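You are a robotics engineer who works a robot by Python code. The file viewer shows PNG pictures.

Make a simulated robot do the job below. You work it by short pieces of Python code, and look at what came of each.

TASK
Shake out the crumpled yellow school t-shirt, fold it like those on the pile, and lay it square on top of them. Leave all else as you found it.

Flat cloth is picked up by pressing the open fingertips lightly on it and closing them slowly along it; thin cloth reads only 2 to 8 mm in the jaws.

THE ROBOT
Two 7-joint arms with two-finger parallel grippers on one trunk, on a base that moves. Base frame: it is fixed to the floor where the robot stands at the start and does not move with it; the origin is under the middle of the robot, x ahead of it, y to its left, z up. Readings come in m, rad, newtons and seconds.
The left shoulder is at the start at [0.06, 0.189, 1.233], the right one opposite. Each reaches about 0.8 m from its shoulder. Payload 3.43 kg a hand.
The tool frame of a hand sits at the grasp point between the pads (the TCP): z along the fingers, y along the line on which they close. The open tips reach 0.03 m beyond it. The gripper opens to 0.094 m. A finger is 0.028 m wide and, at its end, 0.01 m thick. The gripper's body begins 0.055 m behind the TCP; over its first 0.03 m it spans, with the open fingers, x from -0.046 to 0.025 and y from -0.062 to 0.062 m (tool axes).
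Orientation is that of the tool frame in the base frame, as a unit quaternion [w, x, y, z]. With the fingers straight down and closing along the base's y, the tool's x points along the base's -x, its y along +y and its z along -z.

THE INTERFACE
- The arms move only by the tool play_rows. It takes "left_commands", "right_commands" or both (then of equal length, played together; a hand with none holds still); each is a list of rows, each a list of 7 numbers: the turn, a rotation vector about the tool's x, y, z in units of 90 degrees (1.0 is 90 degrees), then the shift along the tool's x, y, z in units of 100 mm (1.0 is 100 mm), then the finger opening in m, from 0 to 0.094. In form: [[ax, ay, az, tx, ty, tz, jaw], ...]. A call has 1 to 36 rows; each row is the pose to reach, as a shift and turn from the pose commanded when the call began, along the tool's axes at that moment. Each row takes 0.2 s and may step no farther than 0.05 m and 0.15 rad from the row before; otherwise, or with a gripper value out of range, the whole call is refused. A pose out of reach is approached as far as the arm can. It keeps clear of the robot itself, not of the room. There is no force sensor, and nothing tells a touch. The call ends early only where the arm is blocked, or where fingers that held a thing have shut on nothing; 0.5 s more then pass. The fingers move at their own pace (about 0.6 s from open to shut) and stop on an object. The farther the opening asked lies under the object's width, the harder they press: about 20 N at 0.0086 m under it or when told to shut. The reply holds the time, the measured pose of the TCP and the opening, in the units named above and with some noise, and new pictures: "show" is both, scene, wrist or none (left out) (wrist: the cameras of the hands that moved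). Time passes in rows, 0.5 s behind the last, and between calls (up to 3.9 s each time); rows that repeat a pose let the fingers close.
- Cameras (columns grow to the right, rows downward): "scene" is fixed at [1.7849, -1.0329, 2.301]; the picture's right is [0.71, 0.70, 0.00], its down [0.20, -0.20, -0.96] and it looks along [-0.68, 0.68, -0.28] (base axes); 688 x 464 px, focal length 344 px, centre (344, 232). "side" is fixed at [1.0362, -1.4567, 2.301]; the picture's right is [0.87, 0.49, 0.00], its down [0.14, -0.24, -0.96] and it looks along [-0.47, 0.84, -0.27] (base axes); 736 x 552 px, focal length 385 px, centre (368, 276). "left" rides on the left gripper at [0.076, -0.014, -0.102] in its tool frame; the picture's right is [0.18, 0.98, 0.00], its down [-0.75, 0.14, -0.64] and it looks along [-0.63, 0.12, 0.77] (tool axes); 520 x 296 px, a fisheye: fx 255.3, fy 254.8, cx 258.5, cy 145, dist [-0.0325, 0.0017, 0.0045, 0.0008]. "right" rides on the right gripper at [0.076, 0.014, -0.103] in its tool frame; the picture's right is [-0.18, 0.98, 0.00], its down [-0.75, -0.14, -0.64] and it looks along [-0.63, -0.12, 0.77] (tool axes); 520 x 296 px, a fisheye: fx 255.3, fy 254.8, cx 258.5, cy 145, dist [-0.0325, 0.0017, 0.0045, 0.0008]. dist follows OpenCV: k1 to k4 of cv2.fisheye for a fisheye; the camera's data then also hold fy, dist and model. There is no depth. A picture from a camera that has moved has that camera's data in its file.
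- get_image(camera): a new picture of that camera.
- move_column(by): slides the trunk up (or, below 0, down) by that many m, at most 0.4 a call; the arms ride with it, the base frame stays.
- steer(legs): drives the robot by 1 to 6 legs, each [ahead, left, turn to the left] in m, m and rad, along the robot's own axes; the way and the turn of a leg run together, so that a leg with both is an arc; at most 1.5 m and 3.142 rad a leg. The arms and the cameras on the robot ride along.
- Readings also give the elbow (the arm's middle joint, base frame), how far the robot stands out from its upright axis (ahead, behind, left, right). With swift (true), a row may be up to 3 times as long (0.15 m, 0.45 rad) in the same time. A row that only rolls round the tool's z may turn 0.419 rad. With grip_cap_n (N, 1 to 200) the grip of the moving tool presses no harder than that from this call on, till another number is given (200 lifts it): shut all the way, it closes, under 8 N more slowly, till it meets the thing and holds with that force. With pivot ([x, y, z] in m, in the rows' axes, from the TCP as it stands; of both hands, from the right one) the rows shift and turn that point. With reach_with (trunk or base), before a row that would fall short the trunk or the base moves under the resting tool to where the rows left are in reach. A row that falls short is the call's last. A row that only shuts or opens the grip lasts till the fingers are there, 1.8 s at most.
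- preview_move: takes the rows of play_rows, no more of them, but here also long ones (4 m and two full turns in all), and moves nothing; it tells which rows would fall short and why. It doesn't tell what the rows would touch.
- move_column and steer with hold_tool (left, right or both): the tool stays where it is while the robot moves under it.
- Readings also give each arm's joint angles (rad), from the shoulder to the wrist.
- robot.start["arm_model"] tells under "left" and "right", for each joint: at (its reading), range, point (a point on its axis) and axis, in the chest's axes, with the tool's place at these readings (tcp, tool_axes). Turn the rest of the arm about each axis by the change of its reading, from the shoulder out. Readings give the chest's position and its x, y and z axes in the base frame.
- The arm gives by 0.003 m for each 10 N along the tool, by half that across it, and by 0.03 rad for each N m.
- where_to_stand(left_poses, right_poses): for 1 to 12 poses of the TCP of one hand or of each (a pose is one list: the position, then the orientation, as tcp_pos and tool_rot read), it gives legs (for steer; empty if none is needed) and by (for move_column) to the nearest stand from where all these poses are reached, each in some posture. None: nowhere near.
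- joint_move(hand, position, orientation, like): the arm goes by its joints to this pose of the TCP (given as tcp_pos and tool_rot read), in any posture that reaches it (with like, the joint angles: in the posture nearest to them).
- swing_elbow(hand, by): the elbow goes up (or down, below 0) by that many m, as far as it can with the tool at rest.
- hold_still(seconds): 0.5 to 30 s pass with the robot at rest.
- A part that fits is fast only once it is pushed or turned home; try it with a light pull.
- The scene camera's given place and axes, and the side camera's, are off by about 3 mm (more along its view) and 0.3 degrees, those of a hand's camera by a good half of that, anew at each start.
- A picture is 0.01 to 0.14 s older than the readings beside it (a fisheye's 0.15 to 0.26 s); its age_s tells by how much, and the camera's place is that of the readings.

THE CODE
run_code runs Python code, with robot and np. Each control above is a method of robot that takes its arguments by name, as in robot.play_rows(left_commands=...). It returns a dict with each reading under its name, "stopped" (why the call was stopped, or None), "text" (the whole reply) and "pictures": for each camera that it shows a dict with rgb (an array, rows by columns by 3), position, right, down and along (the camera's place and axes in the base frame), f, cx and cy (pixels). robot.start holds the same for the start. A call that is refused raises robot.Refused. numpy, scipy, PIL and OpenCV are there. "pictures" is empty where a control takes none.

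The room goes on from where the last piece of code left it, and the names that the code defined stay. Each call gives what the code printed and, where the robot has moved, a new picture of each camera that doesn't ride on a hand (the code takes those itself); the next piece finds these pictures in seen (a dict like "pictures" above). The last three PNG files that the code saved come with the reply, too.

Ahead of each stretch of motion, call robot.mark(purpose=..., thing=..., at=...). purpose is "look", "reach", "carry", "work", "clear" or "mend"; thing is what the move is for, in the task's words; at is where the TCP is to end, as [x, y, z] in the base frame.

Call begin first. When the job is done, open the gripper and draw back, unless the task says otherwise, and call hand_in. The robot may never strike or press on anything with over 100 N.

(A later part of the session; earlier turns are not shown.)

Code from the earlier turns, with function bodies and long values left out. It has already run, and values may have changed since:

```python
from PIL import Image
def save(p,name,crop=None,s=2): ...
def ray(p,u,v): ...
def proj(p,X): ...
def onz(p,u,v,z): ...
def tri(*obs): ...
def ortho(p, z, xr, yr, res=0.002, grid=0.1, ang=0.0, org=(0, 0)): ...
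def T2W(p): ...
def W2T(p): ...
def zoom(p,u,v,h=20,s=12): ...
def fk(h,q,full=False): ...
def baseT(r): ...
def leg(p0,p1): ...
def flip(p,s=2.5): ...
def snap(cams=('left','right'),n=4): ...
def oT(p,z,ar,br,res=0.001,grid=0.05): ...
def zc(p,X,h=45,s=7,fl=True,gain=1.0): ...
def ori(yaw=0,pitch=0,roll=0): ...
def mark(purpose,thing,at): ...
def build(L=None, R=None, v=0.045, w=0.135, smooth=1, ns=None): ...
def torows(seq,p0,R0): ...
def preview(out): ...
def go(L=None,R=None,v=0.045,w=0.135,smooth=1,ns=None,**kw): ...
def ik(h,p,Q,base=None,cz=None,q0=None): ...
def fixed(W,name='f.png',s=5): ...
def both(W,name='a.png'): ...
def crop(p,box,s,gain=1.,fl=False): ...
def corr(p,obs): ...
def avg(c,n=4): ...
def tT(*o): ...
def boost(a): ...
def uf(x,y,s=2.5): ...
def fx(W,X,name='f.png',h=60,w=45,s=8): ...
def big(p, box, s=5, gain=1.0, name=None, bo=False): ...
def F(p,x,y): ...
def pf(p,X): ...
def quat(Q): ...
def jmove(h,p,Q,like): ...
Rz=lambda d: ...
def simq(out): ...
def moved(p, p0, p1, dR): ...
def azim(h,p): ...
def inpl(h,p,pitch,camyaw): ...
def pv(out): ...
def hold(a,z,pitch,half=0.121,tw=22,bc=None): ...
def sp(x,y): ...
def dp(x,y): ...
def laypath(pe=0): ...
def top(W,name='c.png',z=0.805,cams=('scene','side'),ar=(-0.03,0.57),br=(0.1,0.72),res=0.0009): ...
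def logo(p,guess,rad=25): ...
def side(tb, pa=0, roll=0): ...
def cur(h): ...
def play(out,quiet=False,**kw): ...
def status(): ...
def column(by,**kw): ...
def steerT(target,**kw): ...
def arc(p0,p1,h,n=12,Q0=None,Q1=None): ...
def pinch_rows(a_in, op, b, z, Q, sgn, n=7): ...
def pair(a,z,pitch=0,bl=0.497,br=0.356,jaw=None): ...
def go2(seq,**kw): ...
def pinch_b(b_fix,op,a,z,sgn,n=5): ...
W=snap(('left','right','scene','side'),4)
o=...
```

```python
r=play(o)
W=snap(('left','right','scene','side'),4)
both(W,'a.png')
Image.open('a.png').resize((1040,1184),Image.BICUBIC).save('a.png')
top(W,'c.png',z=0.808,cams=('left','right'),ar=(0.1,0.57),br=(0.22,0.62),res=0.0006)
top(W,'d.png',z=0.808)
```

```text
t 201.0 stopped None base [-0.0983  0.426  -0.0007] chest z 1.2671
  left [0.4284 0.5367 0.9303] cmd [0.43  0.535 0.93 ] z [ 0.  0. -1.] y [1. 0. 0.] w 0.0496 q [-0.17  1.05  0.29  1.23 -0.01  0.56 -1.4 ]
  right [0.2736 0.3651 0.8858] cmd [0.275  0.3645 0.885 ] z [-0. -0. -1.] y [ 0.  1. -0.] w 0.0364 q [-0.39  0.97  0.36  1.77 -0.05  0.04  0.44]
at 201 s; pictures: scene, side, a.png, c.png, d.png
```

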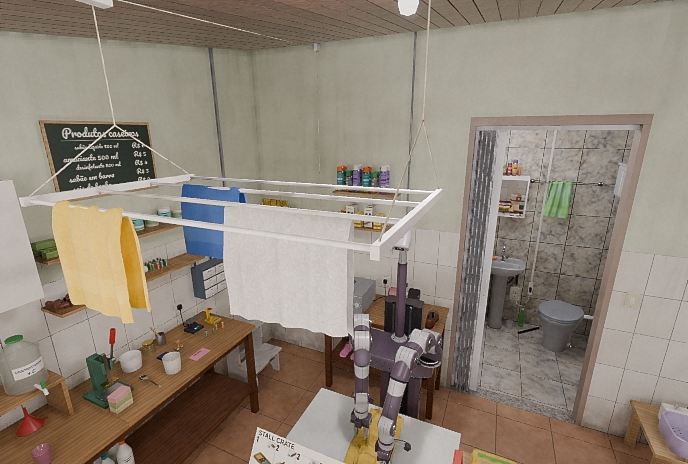

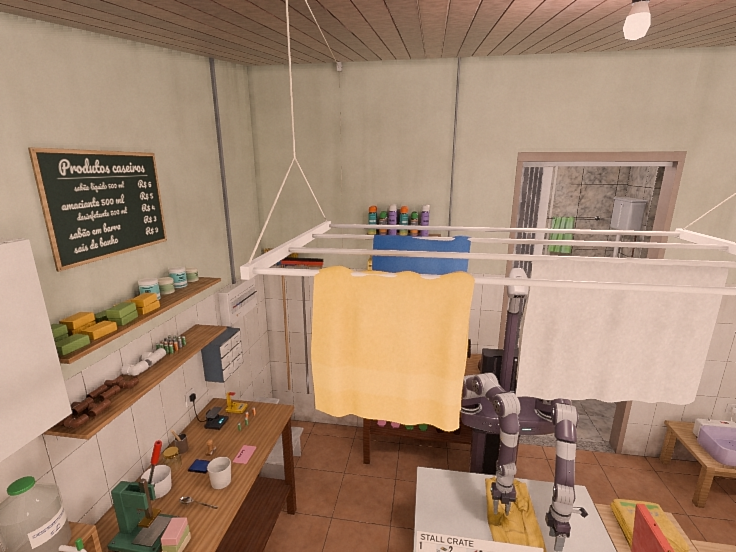

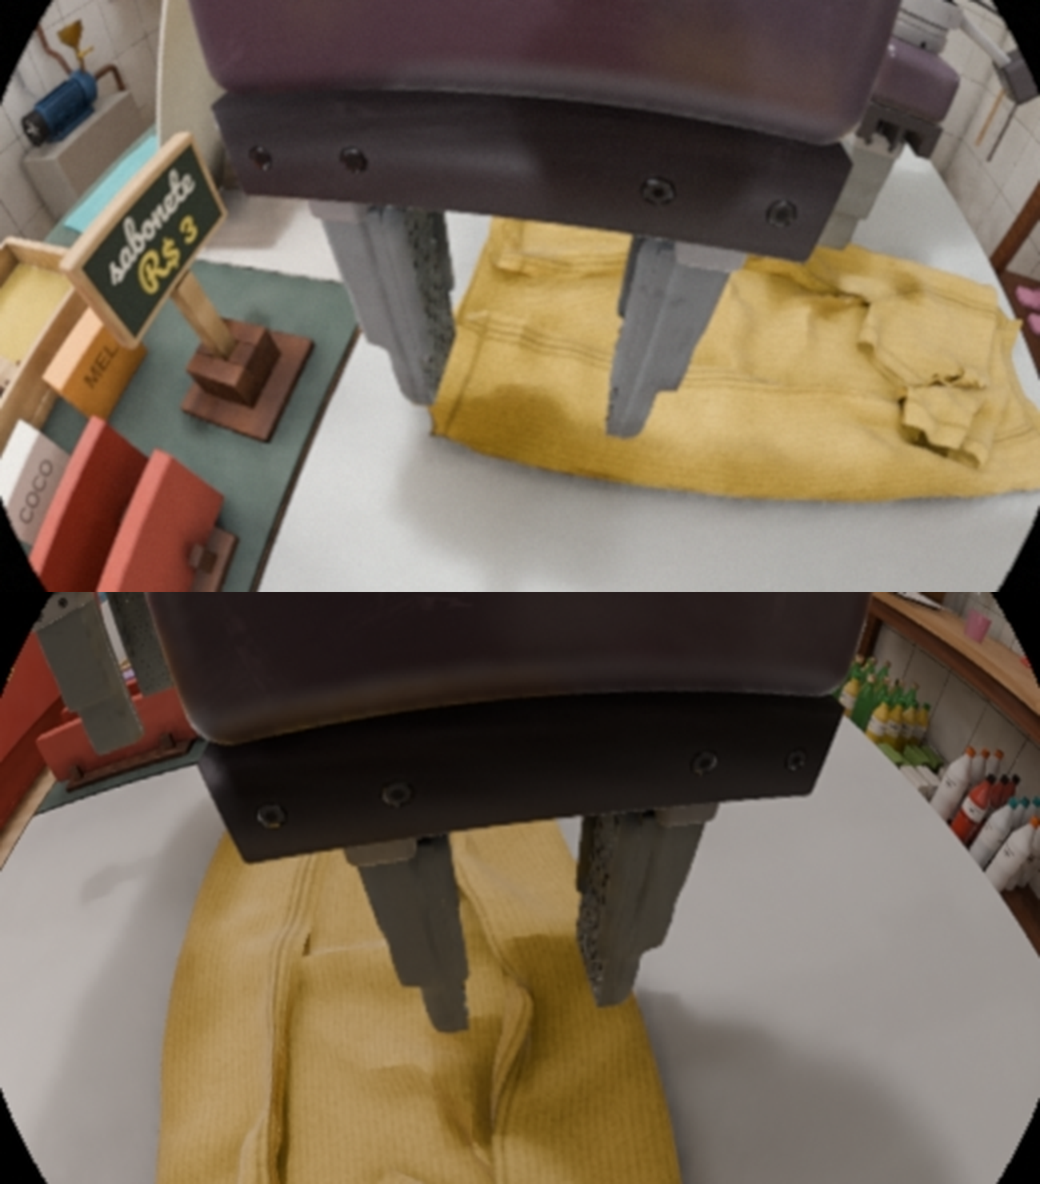

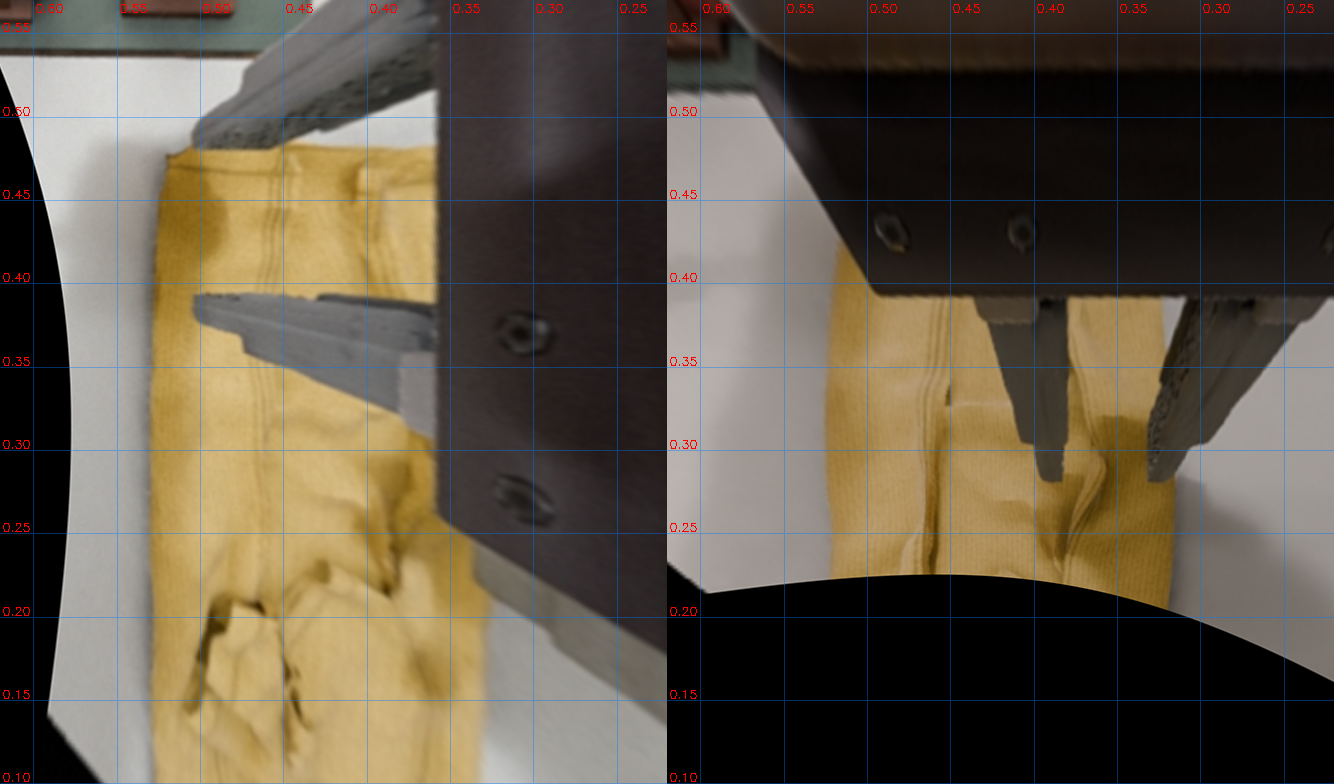

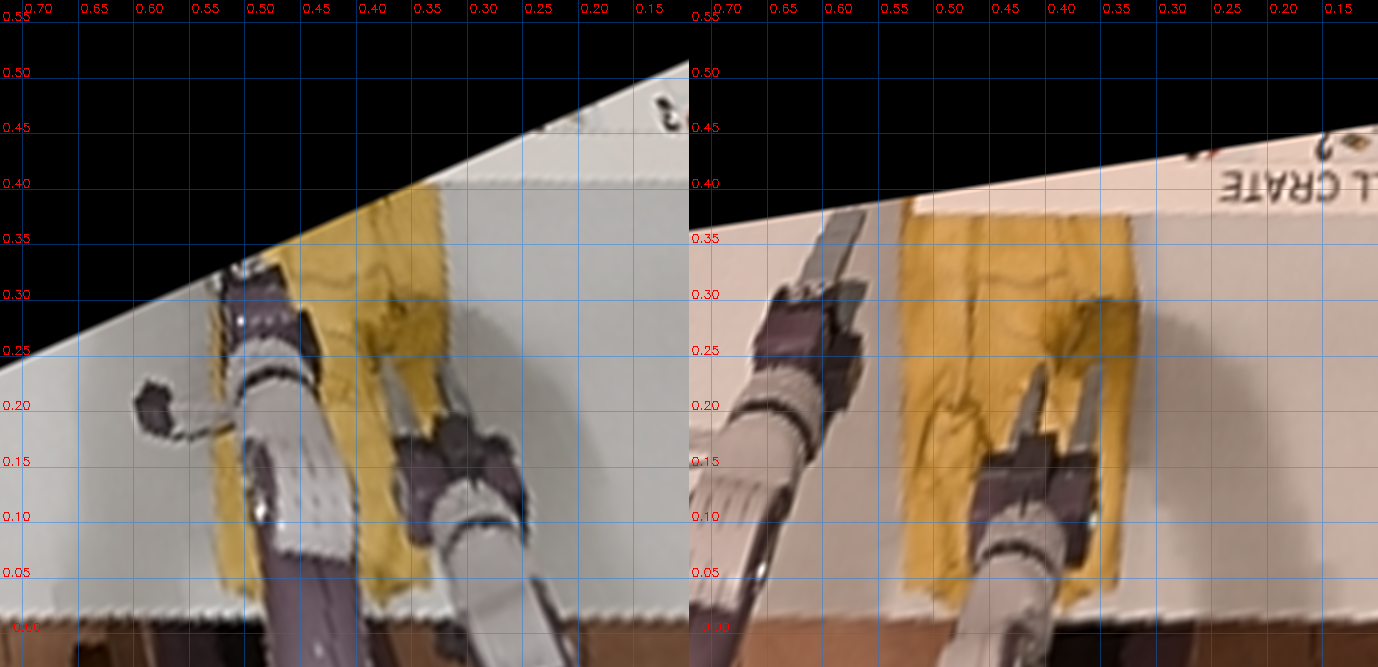

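```python
A=big(W['right'],(160,110,360,295),5,1.3,bo=True)
B=oT(W['right'],0.808,(0.2,0.36),(0.29,0.45),0.000173,0.01)
print(A.shape,B.shape)
h=min(A.shape[0],B.shape[0])
Image.fromarray(np.hstack([A[:h],B[:h]])).save('a.png')
big(W['left'],(300,100,500,260),6,1.0,name='b.png',bo=True)
```

```text
(925, 1000, 3) (925, 925, 3)
at 201 s; pictures: a.png, b.png
```

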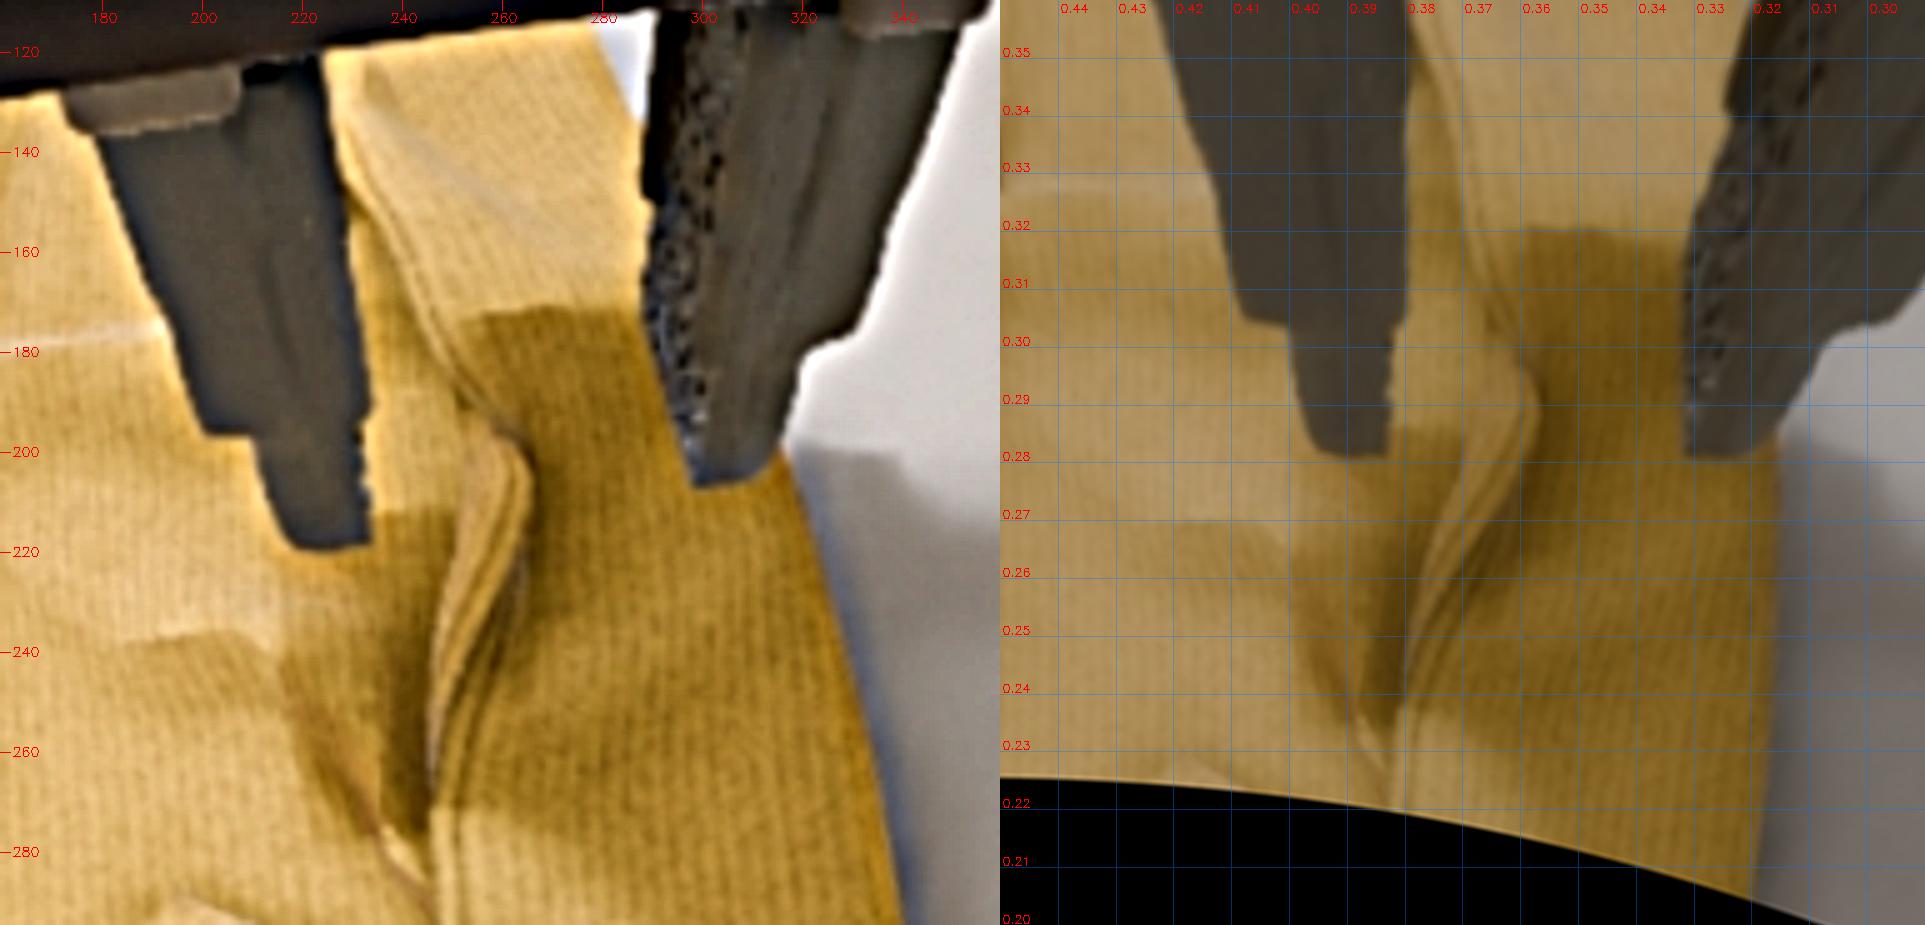

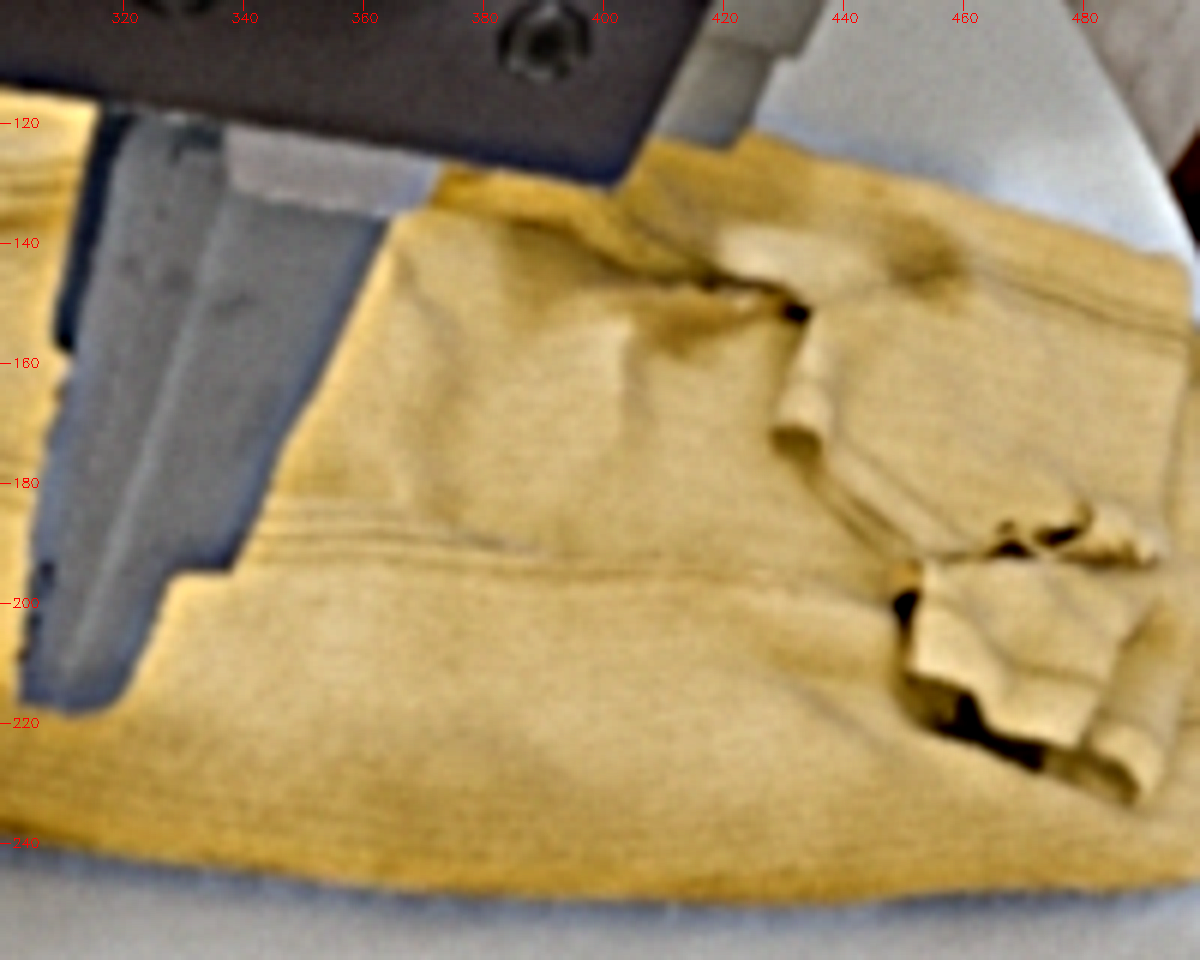

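```python
mark('reach','right side flap of the t-shirt',[0.28,0.368,0.836])
op=0.037; bf=0.350
seq=[([0.279,bf+op/2,0.855],None,op),([0.279,bf+op/2,0.836],None,op)]+[([0.279,bf+op/2+0.0-(op-j)/2*0.6,0.836],None,j) for j in np.linspace(op,0.008,5)[1:]]+[(None,None,0.0),(None,None,0.0)]
o=build(R=seq,smooth=0,v=0.03)
print(len(o['right']),pv(o)[-200:], o['right'][-1][0])
r=play(o)
W=snap(('left','right'),3)
A=big(W['right'],(130,110,380,295),4,1.3,bo=True); B=big(W['left'],(270,75,520,260),4,1.0,bo=True)
Image.fromarray(np.hstack([A,B])).save('a.png')
```

```text
9 every row is in reach [0.279  0.3598 0.836 ]
t 203.2 stopped None base [-0.0983  0.426  -0.0007] chest z 1.2671
  left [0.4283 0.5366 0.9305] cmd [0.43  0.535 0.93 ] z [ 0.  0. -1.] y [1. 0. 0.] w 0.0496 q [-0.17  1.05  0.29  1.23 -0.01  0.56 -1.4 ]
  right [0.2777 0.36   0.8364] cmd [0.279  0.3598 0.836 ] z [ 0.  0. -1.] y [0. 1. 0.] w 0.0024 q [-0.37  1.13  0.37  1.64 -0.05 -0.    0.42]
at 203 s; pictures: scene, side, a.png
```

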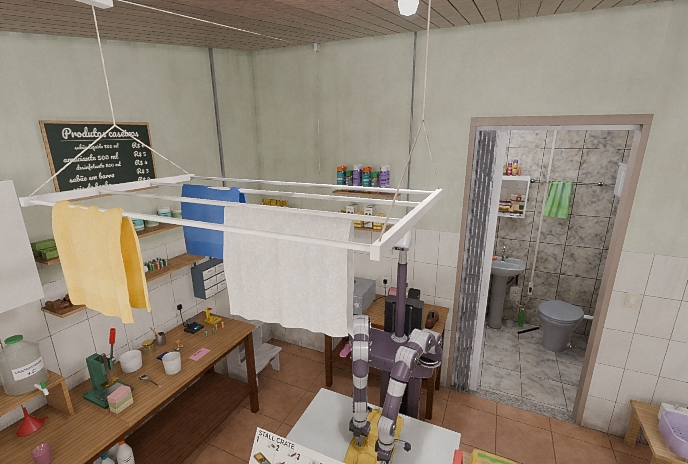

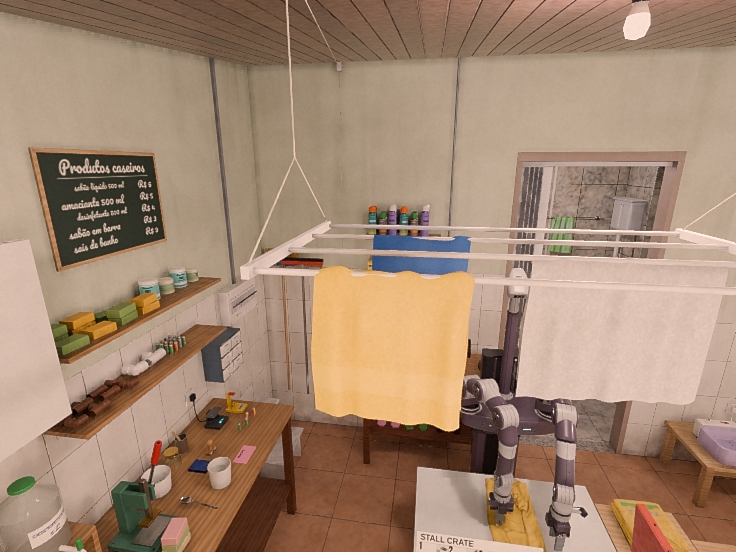

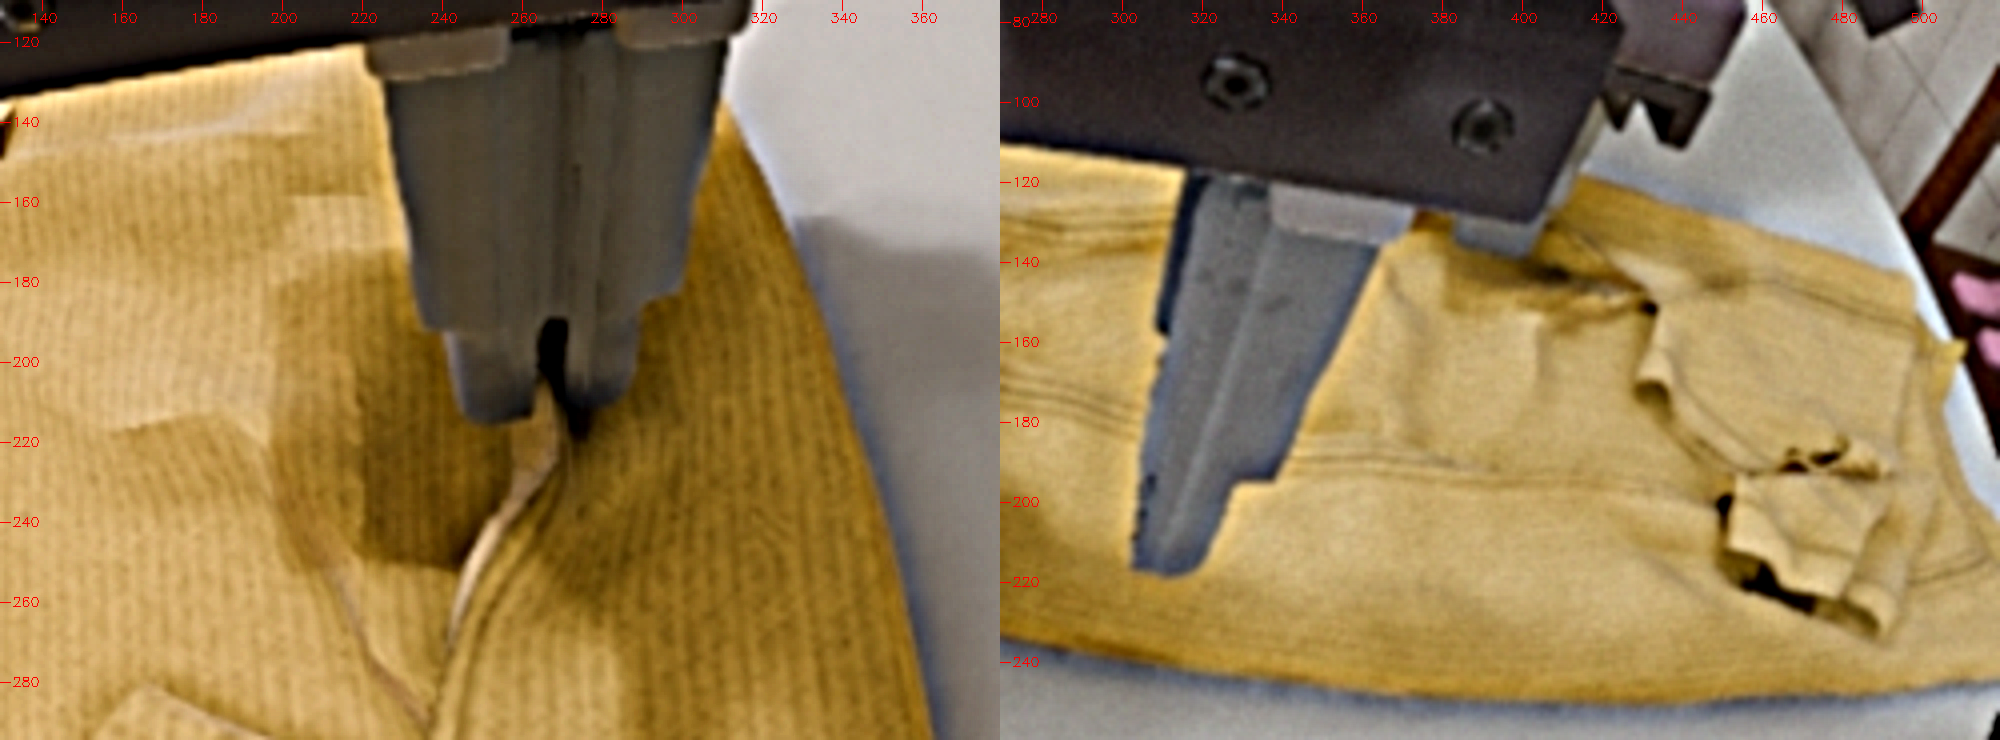

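```python
mark('work','right side flap of the t-shirt',[0.279,0.396,0.845])
r=go(R=[([0.279,0.368,0.848],None,0.0),([0.279,0.384,0.850],None,0.0),([0.279,0.396,0.845],None,0.0)],smooth=0)
W=snap(('left','right','scene','side'),3)
A=big(W['right'],(130,110,430,295),4,1.3,bo=True); B=big(W['left'],(270,75,520,260),4,1.0,bo=True)
Image.fromarray(np.hstack([A,B])).save('a.png')
top(W,'c.png',z=0.805,cams=('right','scene','side'),ar=(0.0,0.45),br=(0.26,0.58),res=0.0006)
```

```text
t 204.4 stopped None base [-0.0983  0.426  -0.0007] chest z 1.2671
  left [0.4283 0.5366 0.9305] cmd [0.43  0.535 0.93 ] z [ 0.  0. -1.] y [1. 0. 0.] w 0.0496 q [-0.17  1.05  0.29  1.23 -0.01  0.56 -1.4 ]
  right [0.2775 0.3964 0.8453] cmd [0.279 0.396 0.845] z [ 0.  0. -1.] y [0. 1. 0.] w 0.0024 q [-0.46  1.12  0.34  1.62 -0.01  0.05  0.48]
at 204 s; pictures: scene, side, c.png
```

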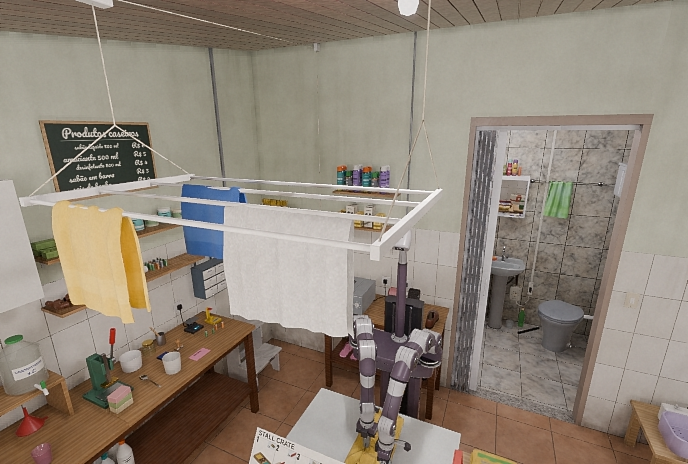

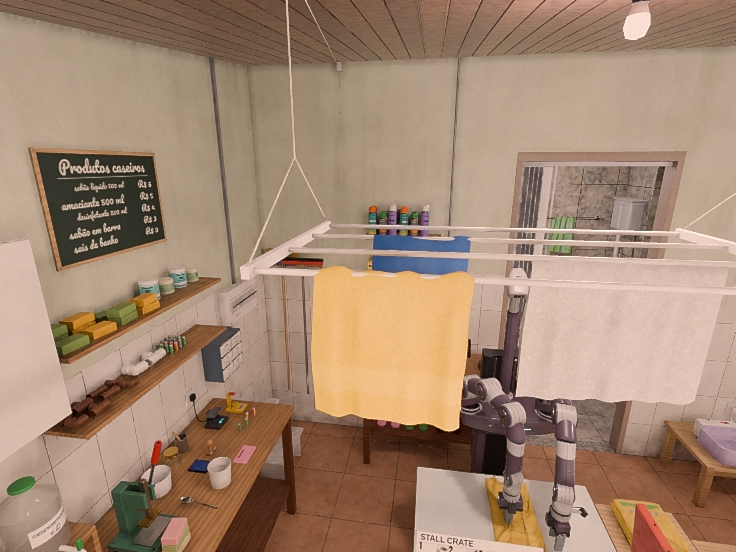

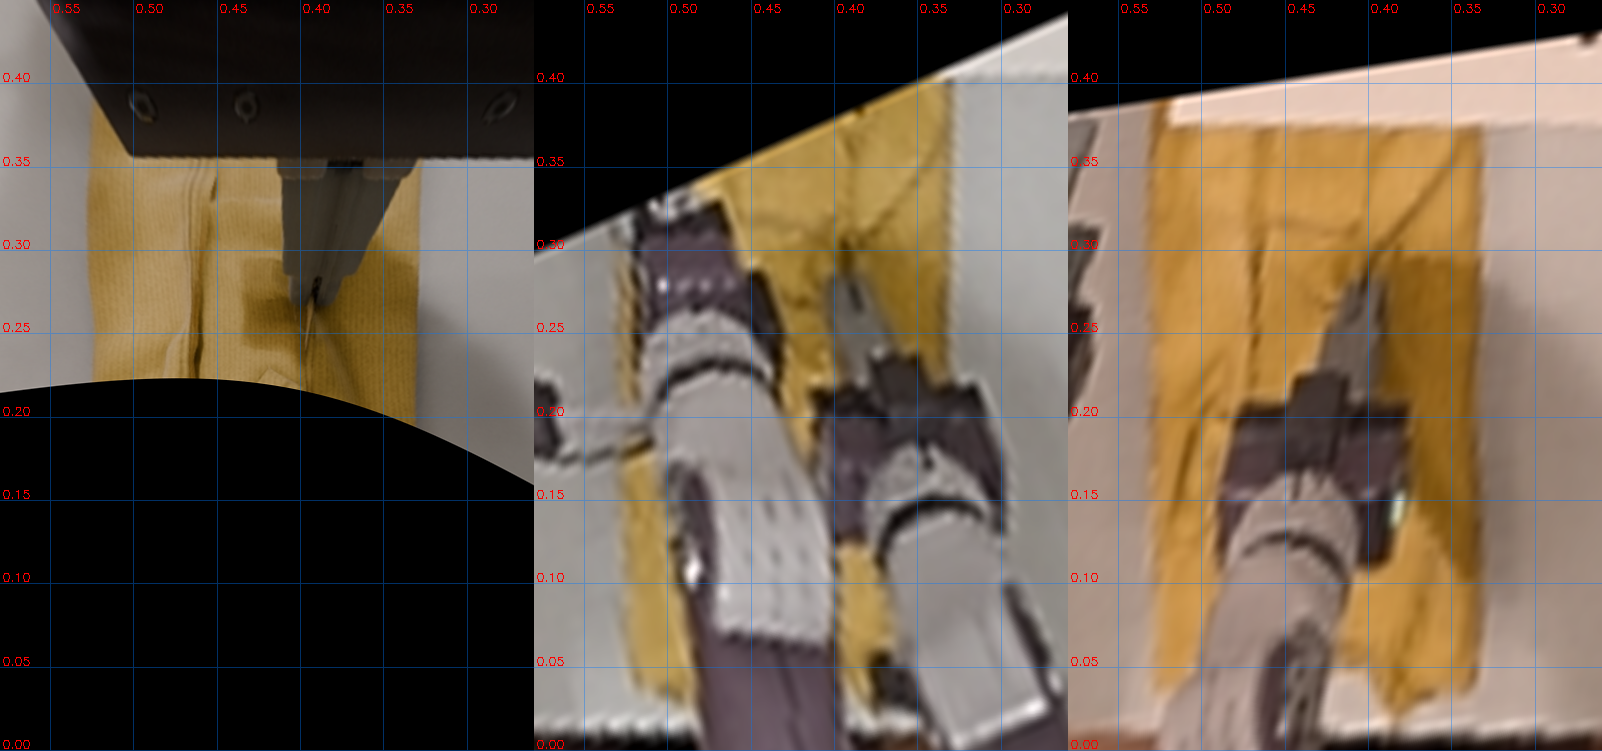

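```python
mark('clear','right side flap of the t-shirt',[0.43,0.335,0.93])
o=build(R=[([0.279,0.402,0.844],None,0.0),([0.279,0.404,0.846],None,0.010),([0.279,0.408,0.847],None,0.018),([0.279,0.420,0.847],None,0.018),([0.279,0.431,0.850],None,0.018),([0.283,0.425,0.885],None,0.025),([0.33,0.375,0.925],ori(0,0,35),0.04),([0.43,0.335,0.93],ori(0,0,90),0.05)],smooth=1)
t=pv(o); print(len(o['right']),t[-300:])
if 'every row is in reach' in t:
    r=play(o)
    W=snap(('left','right','scene','side'),4)
    both(W,'a.png')
    Image.open('a.png').resize((1040,1184),Image.BICUBIC).save('a.png')
    top(W,'c.png',z=0.805,cams=('left','right'),ar=(0.0,0.57),br=(0.25,0.6),res=0.0005)
    top(W,'d.png',z=0.805)
```

```text
19 every row is in reach
t 208.7 stopped None base [-0.0983  0.426  -0.0007] chest z 1.2671
  left [0.4282 0.5364 0.9305] cmd [0.43  0.535 0.93 ] z [ 0.  0. -1.] y [1. 0. 0.] w 0.0496 q [-0.17  1.05  0.29  1.24 -0.01  0.55 -1.4 ]
  right [0.4285 0.3347 0.9313] cmd [0.43  0.335 0.93 ] z [-0.  0. -1.] y [-1.  0.  0.] w 0.0484 q [-0.2   1.13  0.13  1.32  0.    0.56 -1.36]
at 209 s; pictures: scene, side, a.png, c.png, d.png
```

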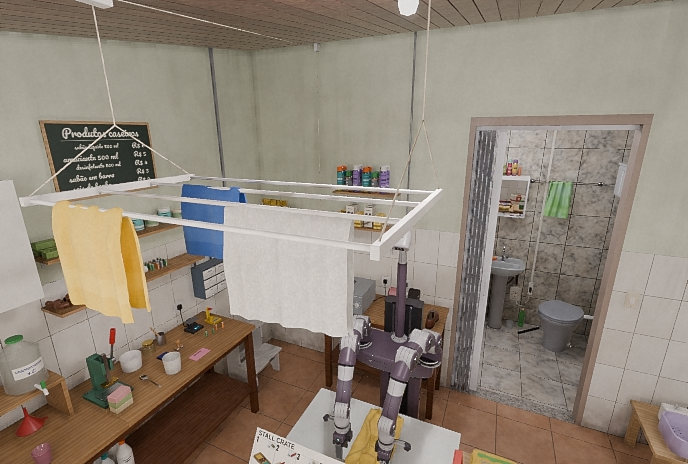

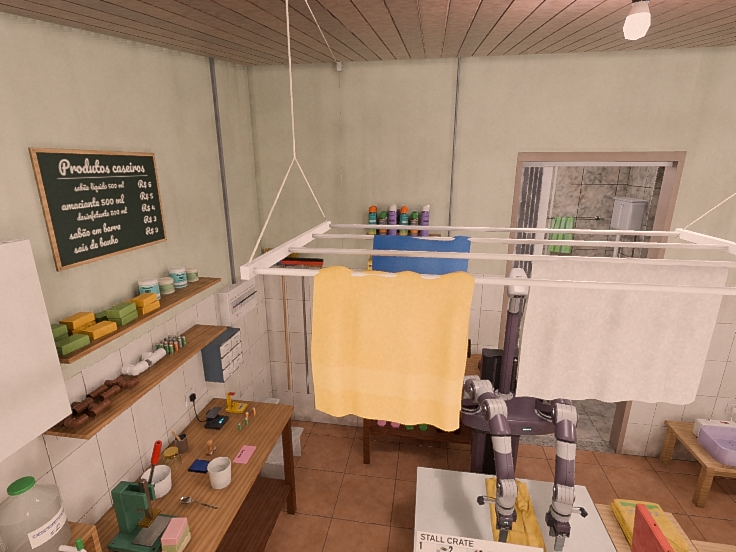

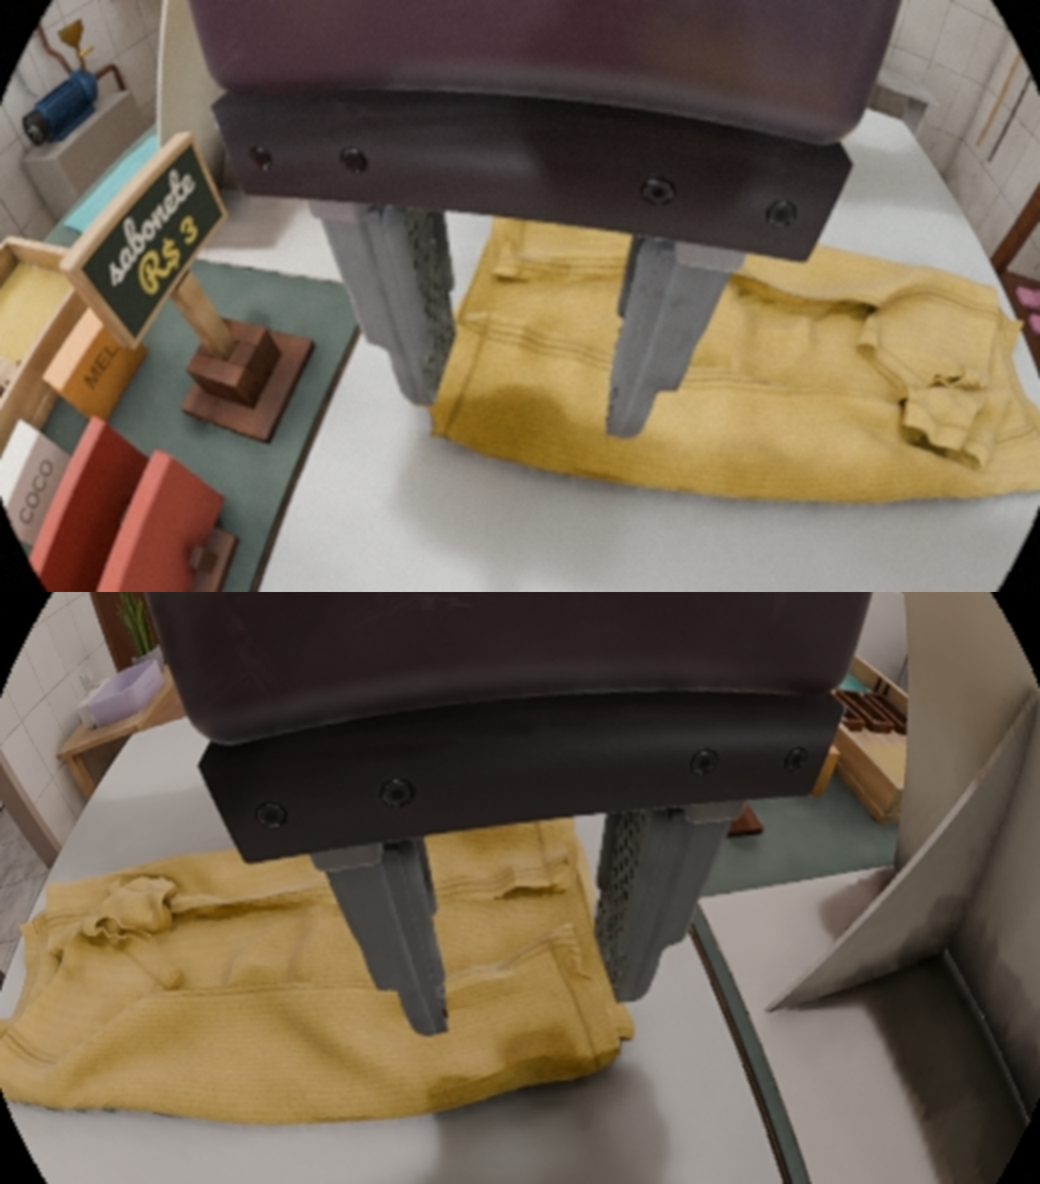

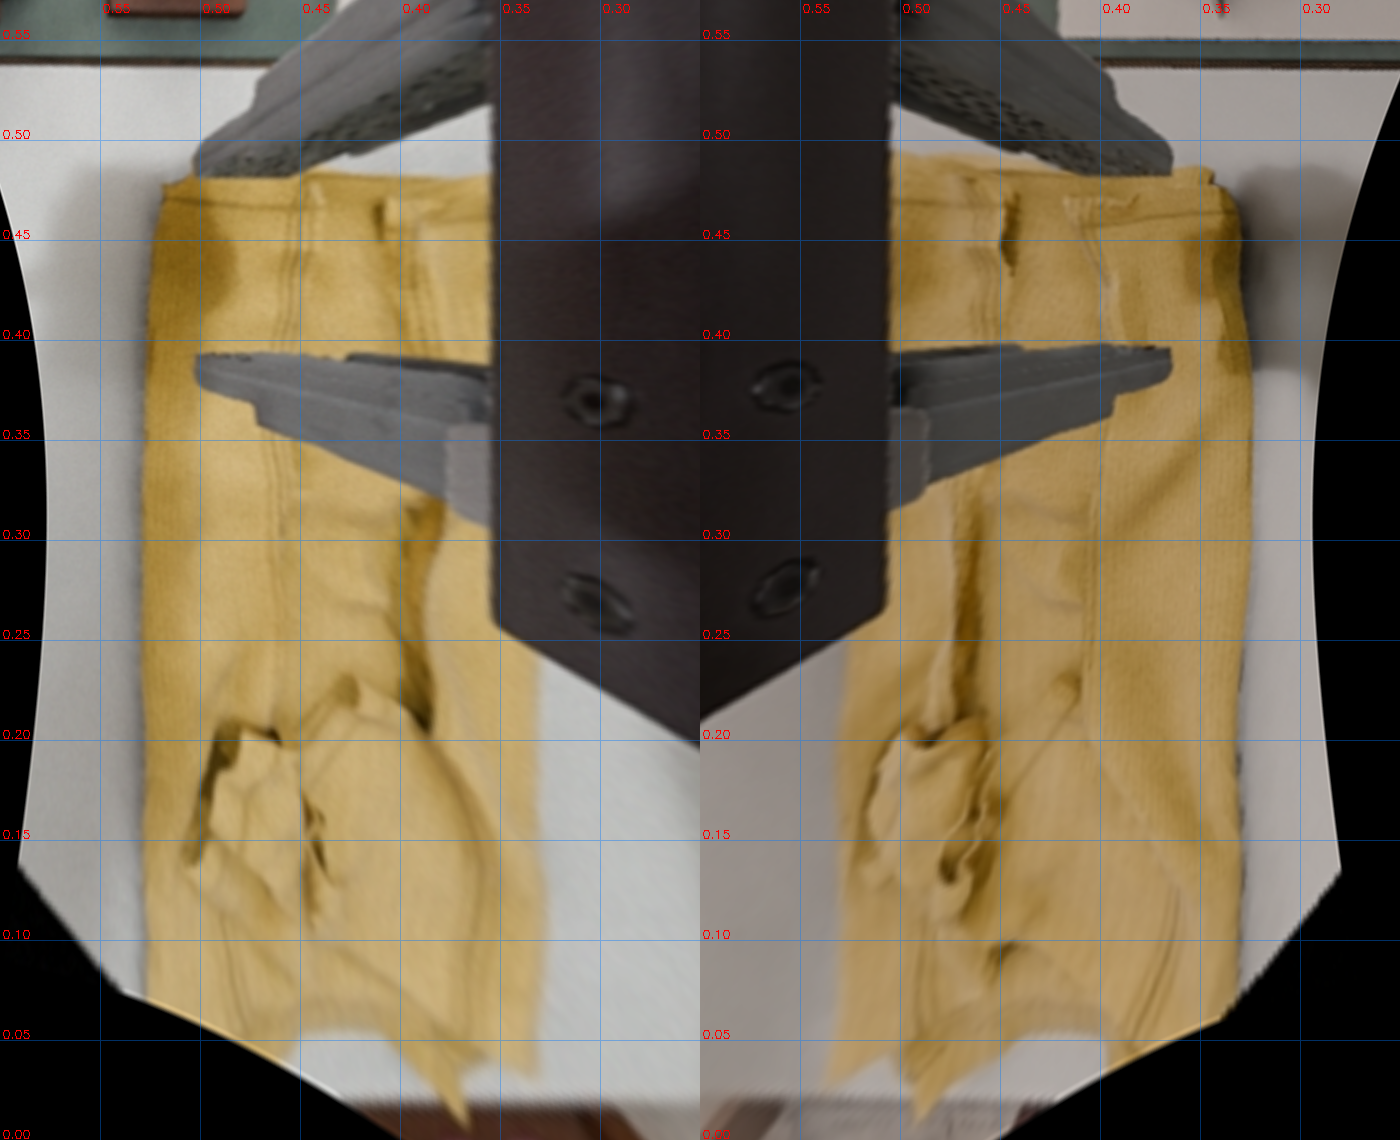

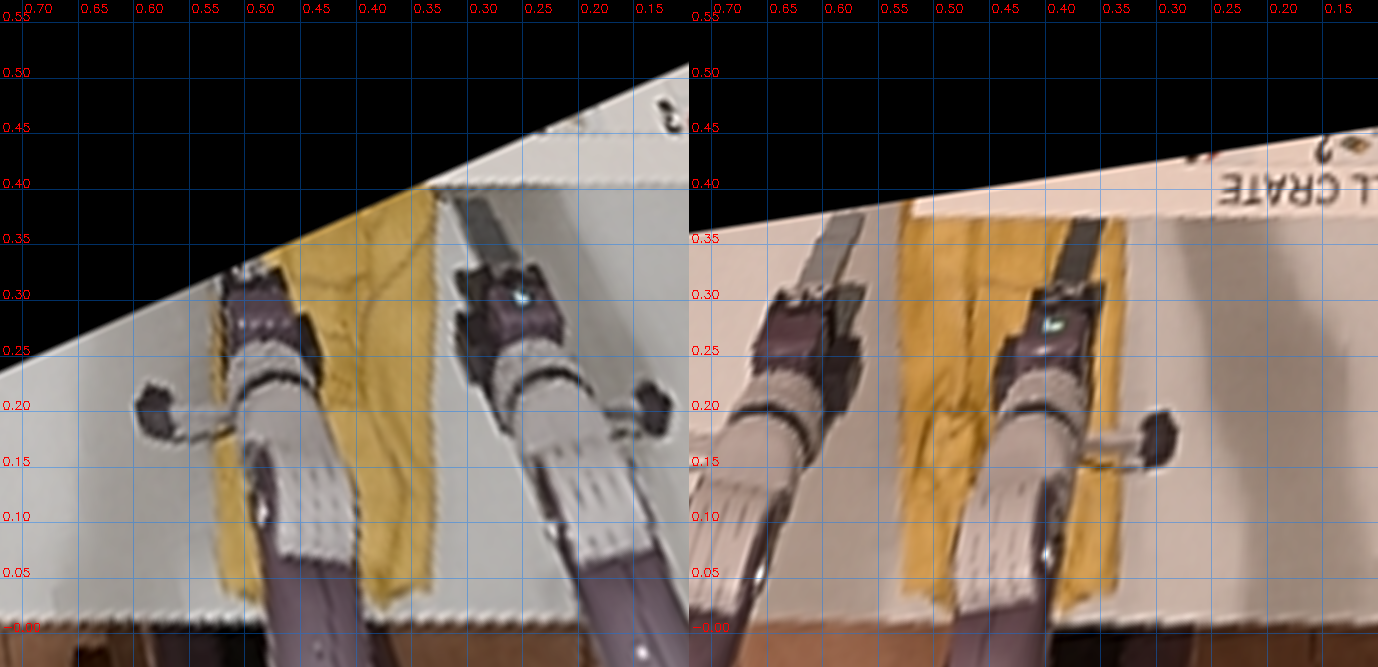

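```python
mark('reach','hem of the t-shirt',[0.457,0.497,0.828])
QLh,QRh=ori(0,-3,-90),ori(0,-3,90); op=0.05; ai=0.452
L=[([ai+op/2-0.004,0.503,0.875],QLh,op),([ai+op/2,0.497,0.845],QLh,op),([ai+op/2,0.497,0.828],QLh,op)]
R=[([ai+op/2-0.004,0.353,0.875],QRh,op),([ai+op/2,0.357,0.845],QRh,op),([ai+op/2,0.357,0.828],QRh,op)]
o1=build(L,R,v=[0.045,0.03,0.012],smooth=0)
L+=pinch_rows(ai,op,0.497,0.828,QLh,1); R+=pinch_rows(ai,op,0.357,0.828,QRh,1)
o=build(L,R,v=[0.045,0.03,0.012]+[0.03]*8,smooth=0)
t=pv(o); print(len(o['right']),t[-300:])
if 'every row is in reach' in t:
    r=play(o)
    W=snap(('left','right'),3)
    both(W,'a.png')
    Image.open('a.png').resize((1040,1184),Image.BICUBIC).save('a.png')
```

```text
14 every row is in reach
t 212.8 stopped None base [-0.0983  0.426  -0.0007] chest z 1.2672
  left [0.459  0.4978 0.8308] cmd [0.4594 0.497  0.828 ] z [-0.05 -0.   -1.  ] y [ 1.    0.   -0.05] w 0.0052 q [-0.22  1.59  0.1   0.7   0.02  0.8  -1.36]
  right [0.4594 0.3572 0.8305] cmd [0.4594 0.357  0.828 ] z [-0.05  0.01 -1.  ] y [-1.    0.    0.05] w 0.0052 q [-0.23  1.63  0.    0.77  0.02  0.78 -1.35]
at 213 s; pictures: scene, side, a.png
```

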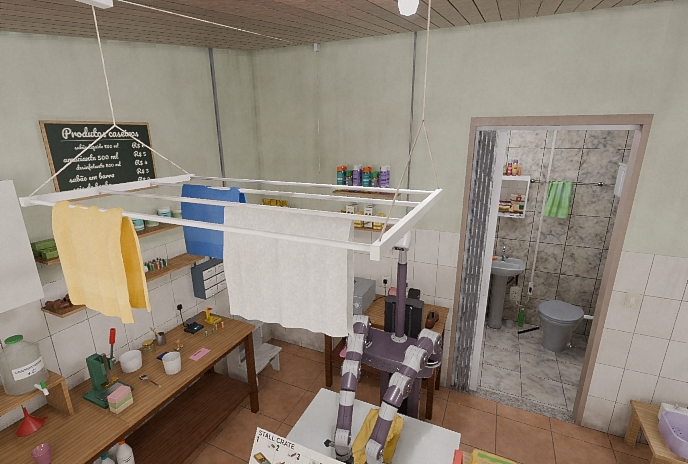

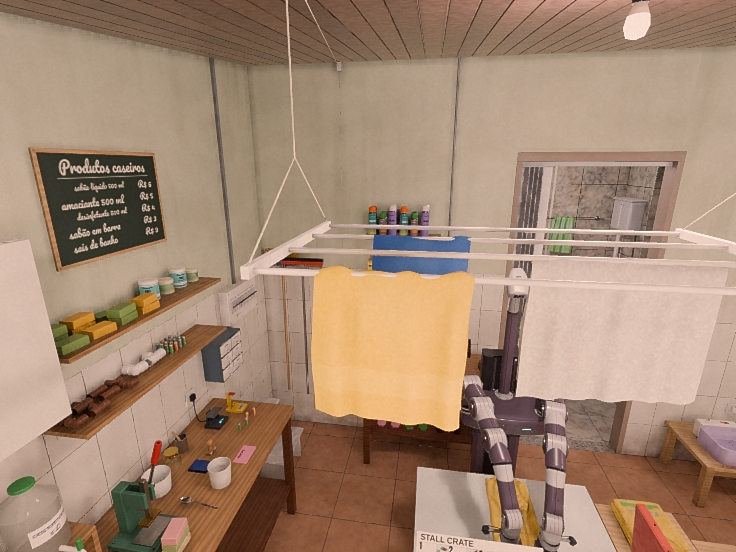

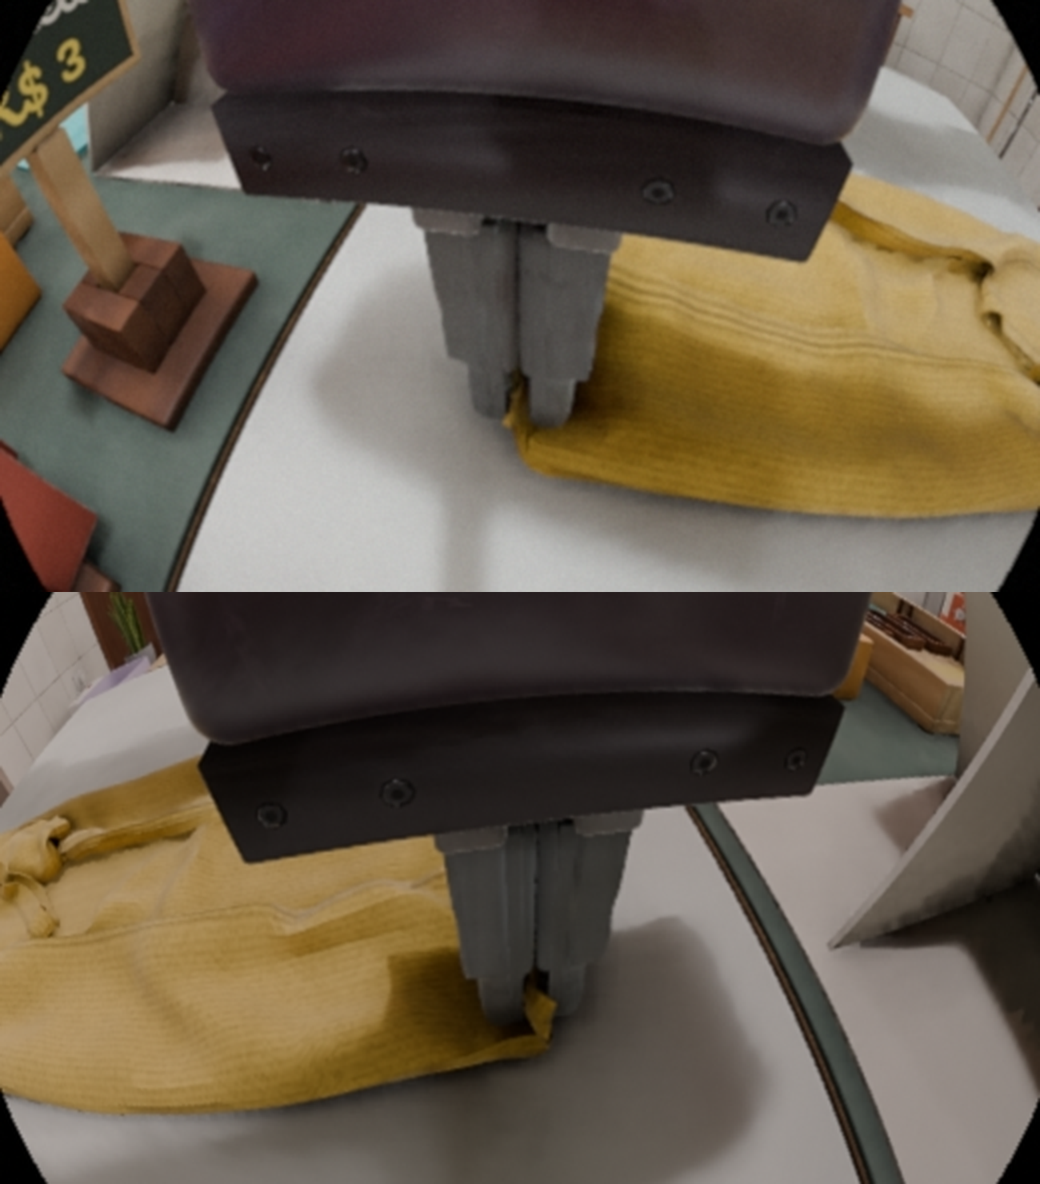

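```python
mark('work','t-shirt, half fold hem to collar',[0.08,0.497,0.862])
o=go2([pair(0.452,0.855,-2,br=0.357),pair(0.42,0.90,br=0.357),pair(0.375,0.935,br=0.357),pair(0.325,0.953,br=0.357)])
t=pv(o); print(len(o['right']),t[-300:])
if 'every row is in reach' in t:
    r=play(o)
    if not r['stopped']:
        r=steerT([-0.215,0.4255,0])
        W=snap(('left','right','scene','side'),3)
        both(W,'a.png')
        Image.open('a.png').resize((1040,1184),Image.BICUBIC).save('a.png')
        top(W,'d.png',z=0.805)
```

```text
7 every row is in reach
t 215.4 stopped None base [-0.0983  0.426  -0.0007] chest z 1.2671
  left [0.3231 0.4976 0.9541] cmd [0.325 0.497 0.953] z [-0. -0. -1.] y [ 1.  0. -0.] w 0.0052 q [-0.31  0.72  0.51  1.6   0.    0.31 -1.26]
  right [0.3242 0.3569 0.9534] cmd [0.325 0.357 0.953] z [ 0.  0. -1.] y [-1.    0.01 -0.  ] w 0.0048 q [-0.32  0.8   0.35  1.7  -0.    0.28 -1.24]
t 217.1 stopped None base [-0.2196  0.4232  0.0003] chest z 1.2672
  left [0.2047 0.4968 0.955 ] cmd None z [ 0. -0. -1.] y [1. 0. 0.] w 0.0052 q [-0.31  0.72  0.51  1.6   0.    0.3  -1.26]
  right [0.2054 0.356  0.9545] cmd None z [ 0.  0. -1.] y [-1.  0. -0.] w 0.0048 q [-0.32  0.8   0.35  1.7  -0.    0.28 -1.24]
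at 217 s; pictures: scene, side, a.png, d.png
```

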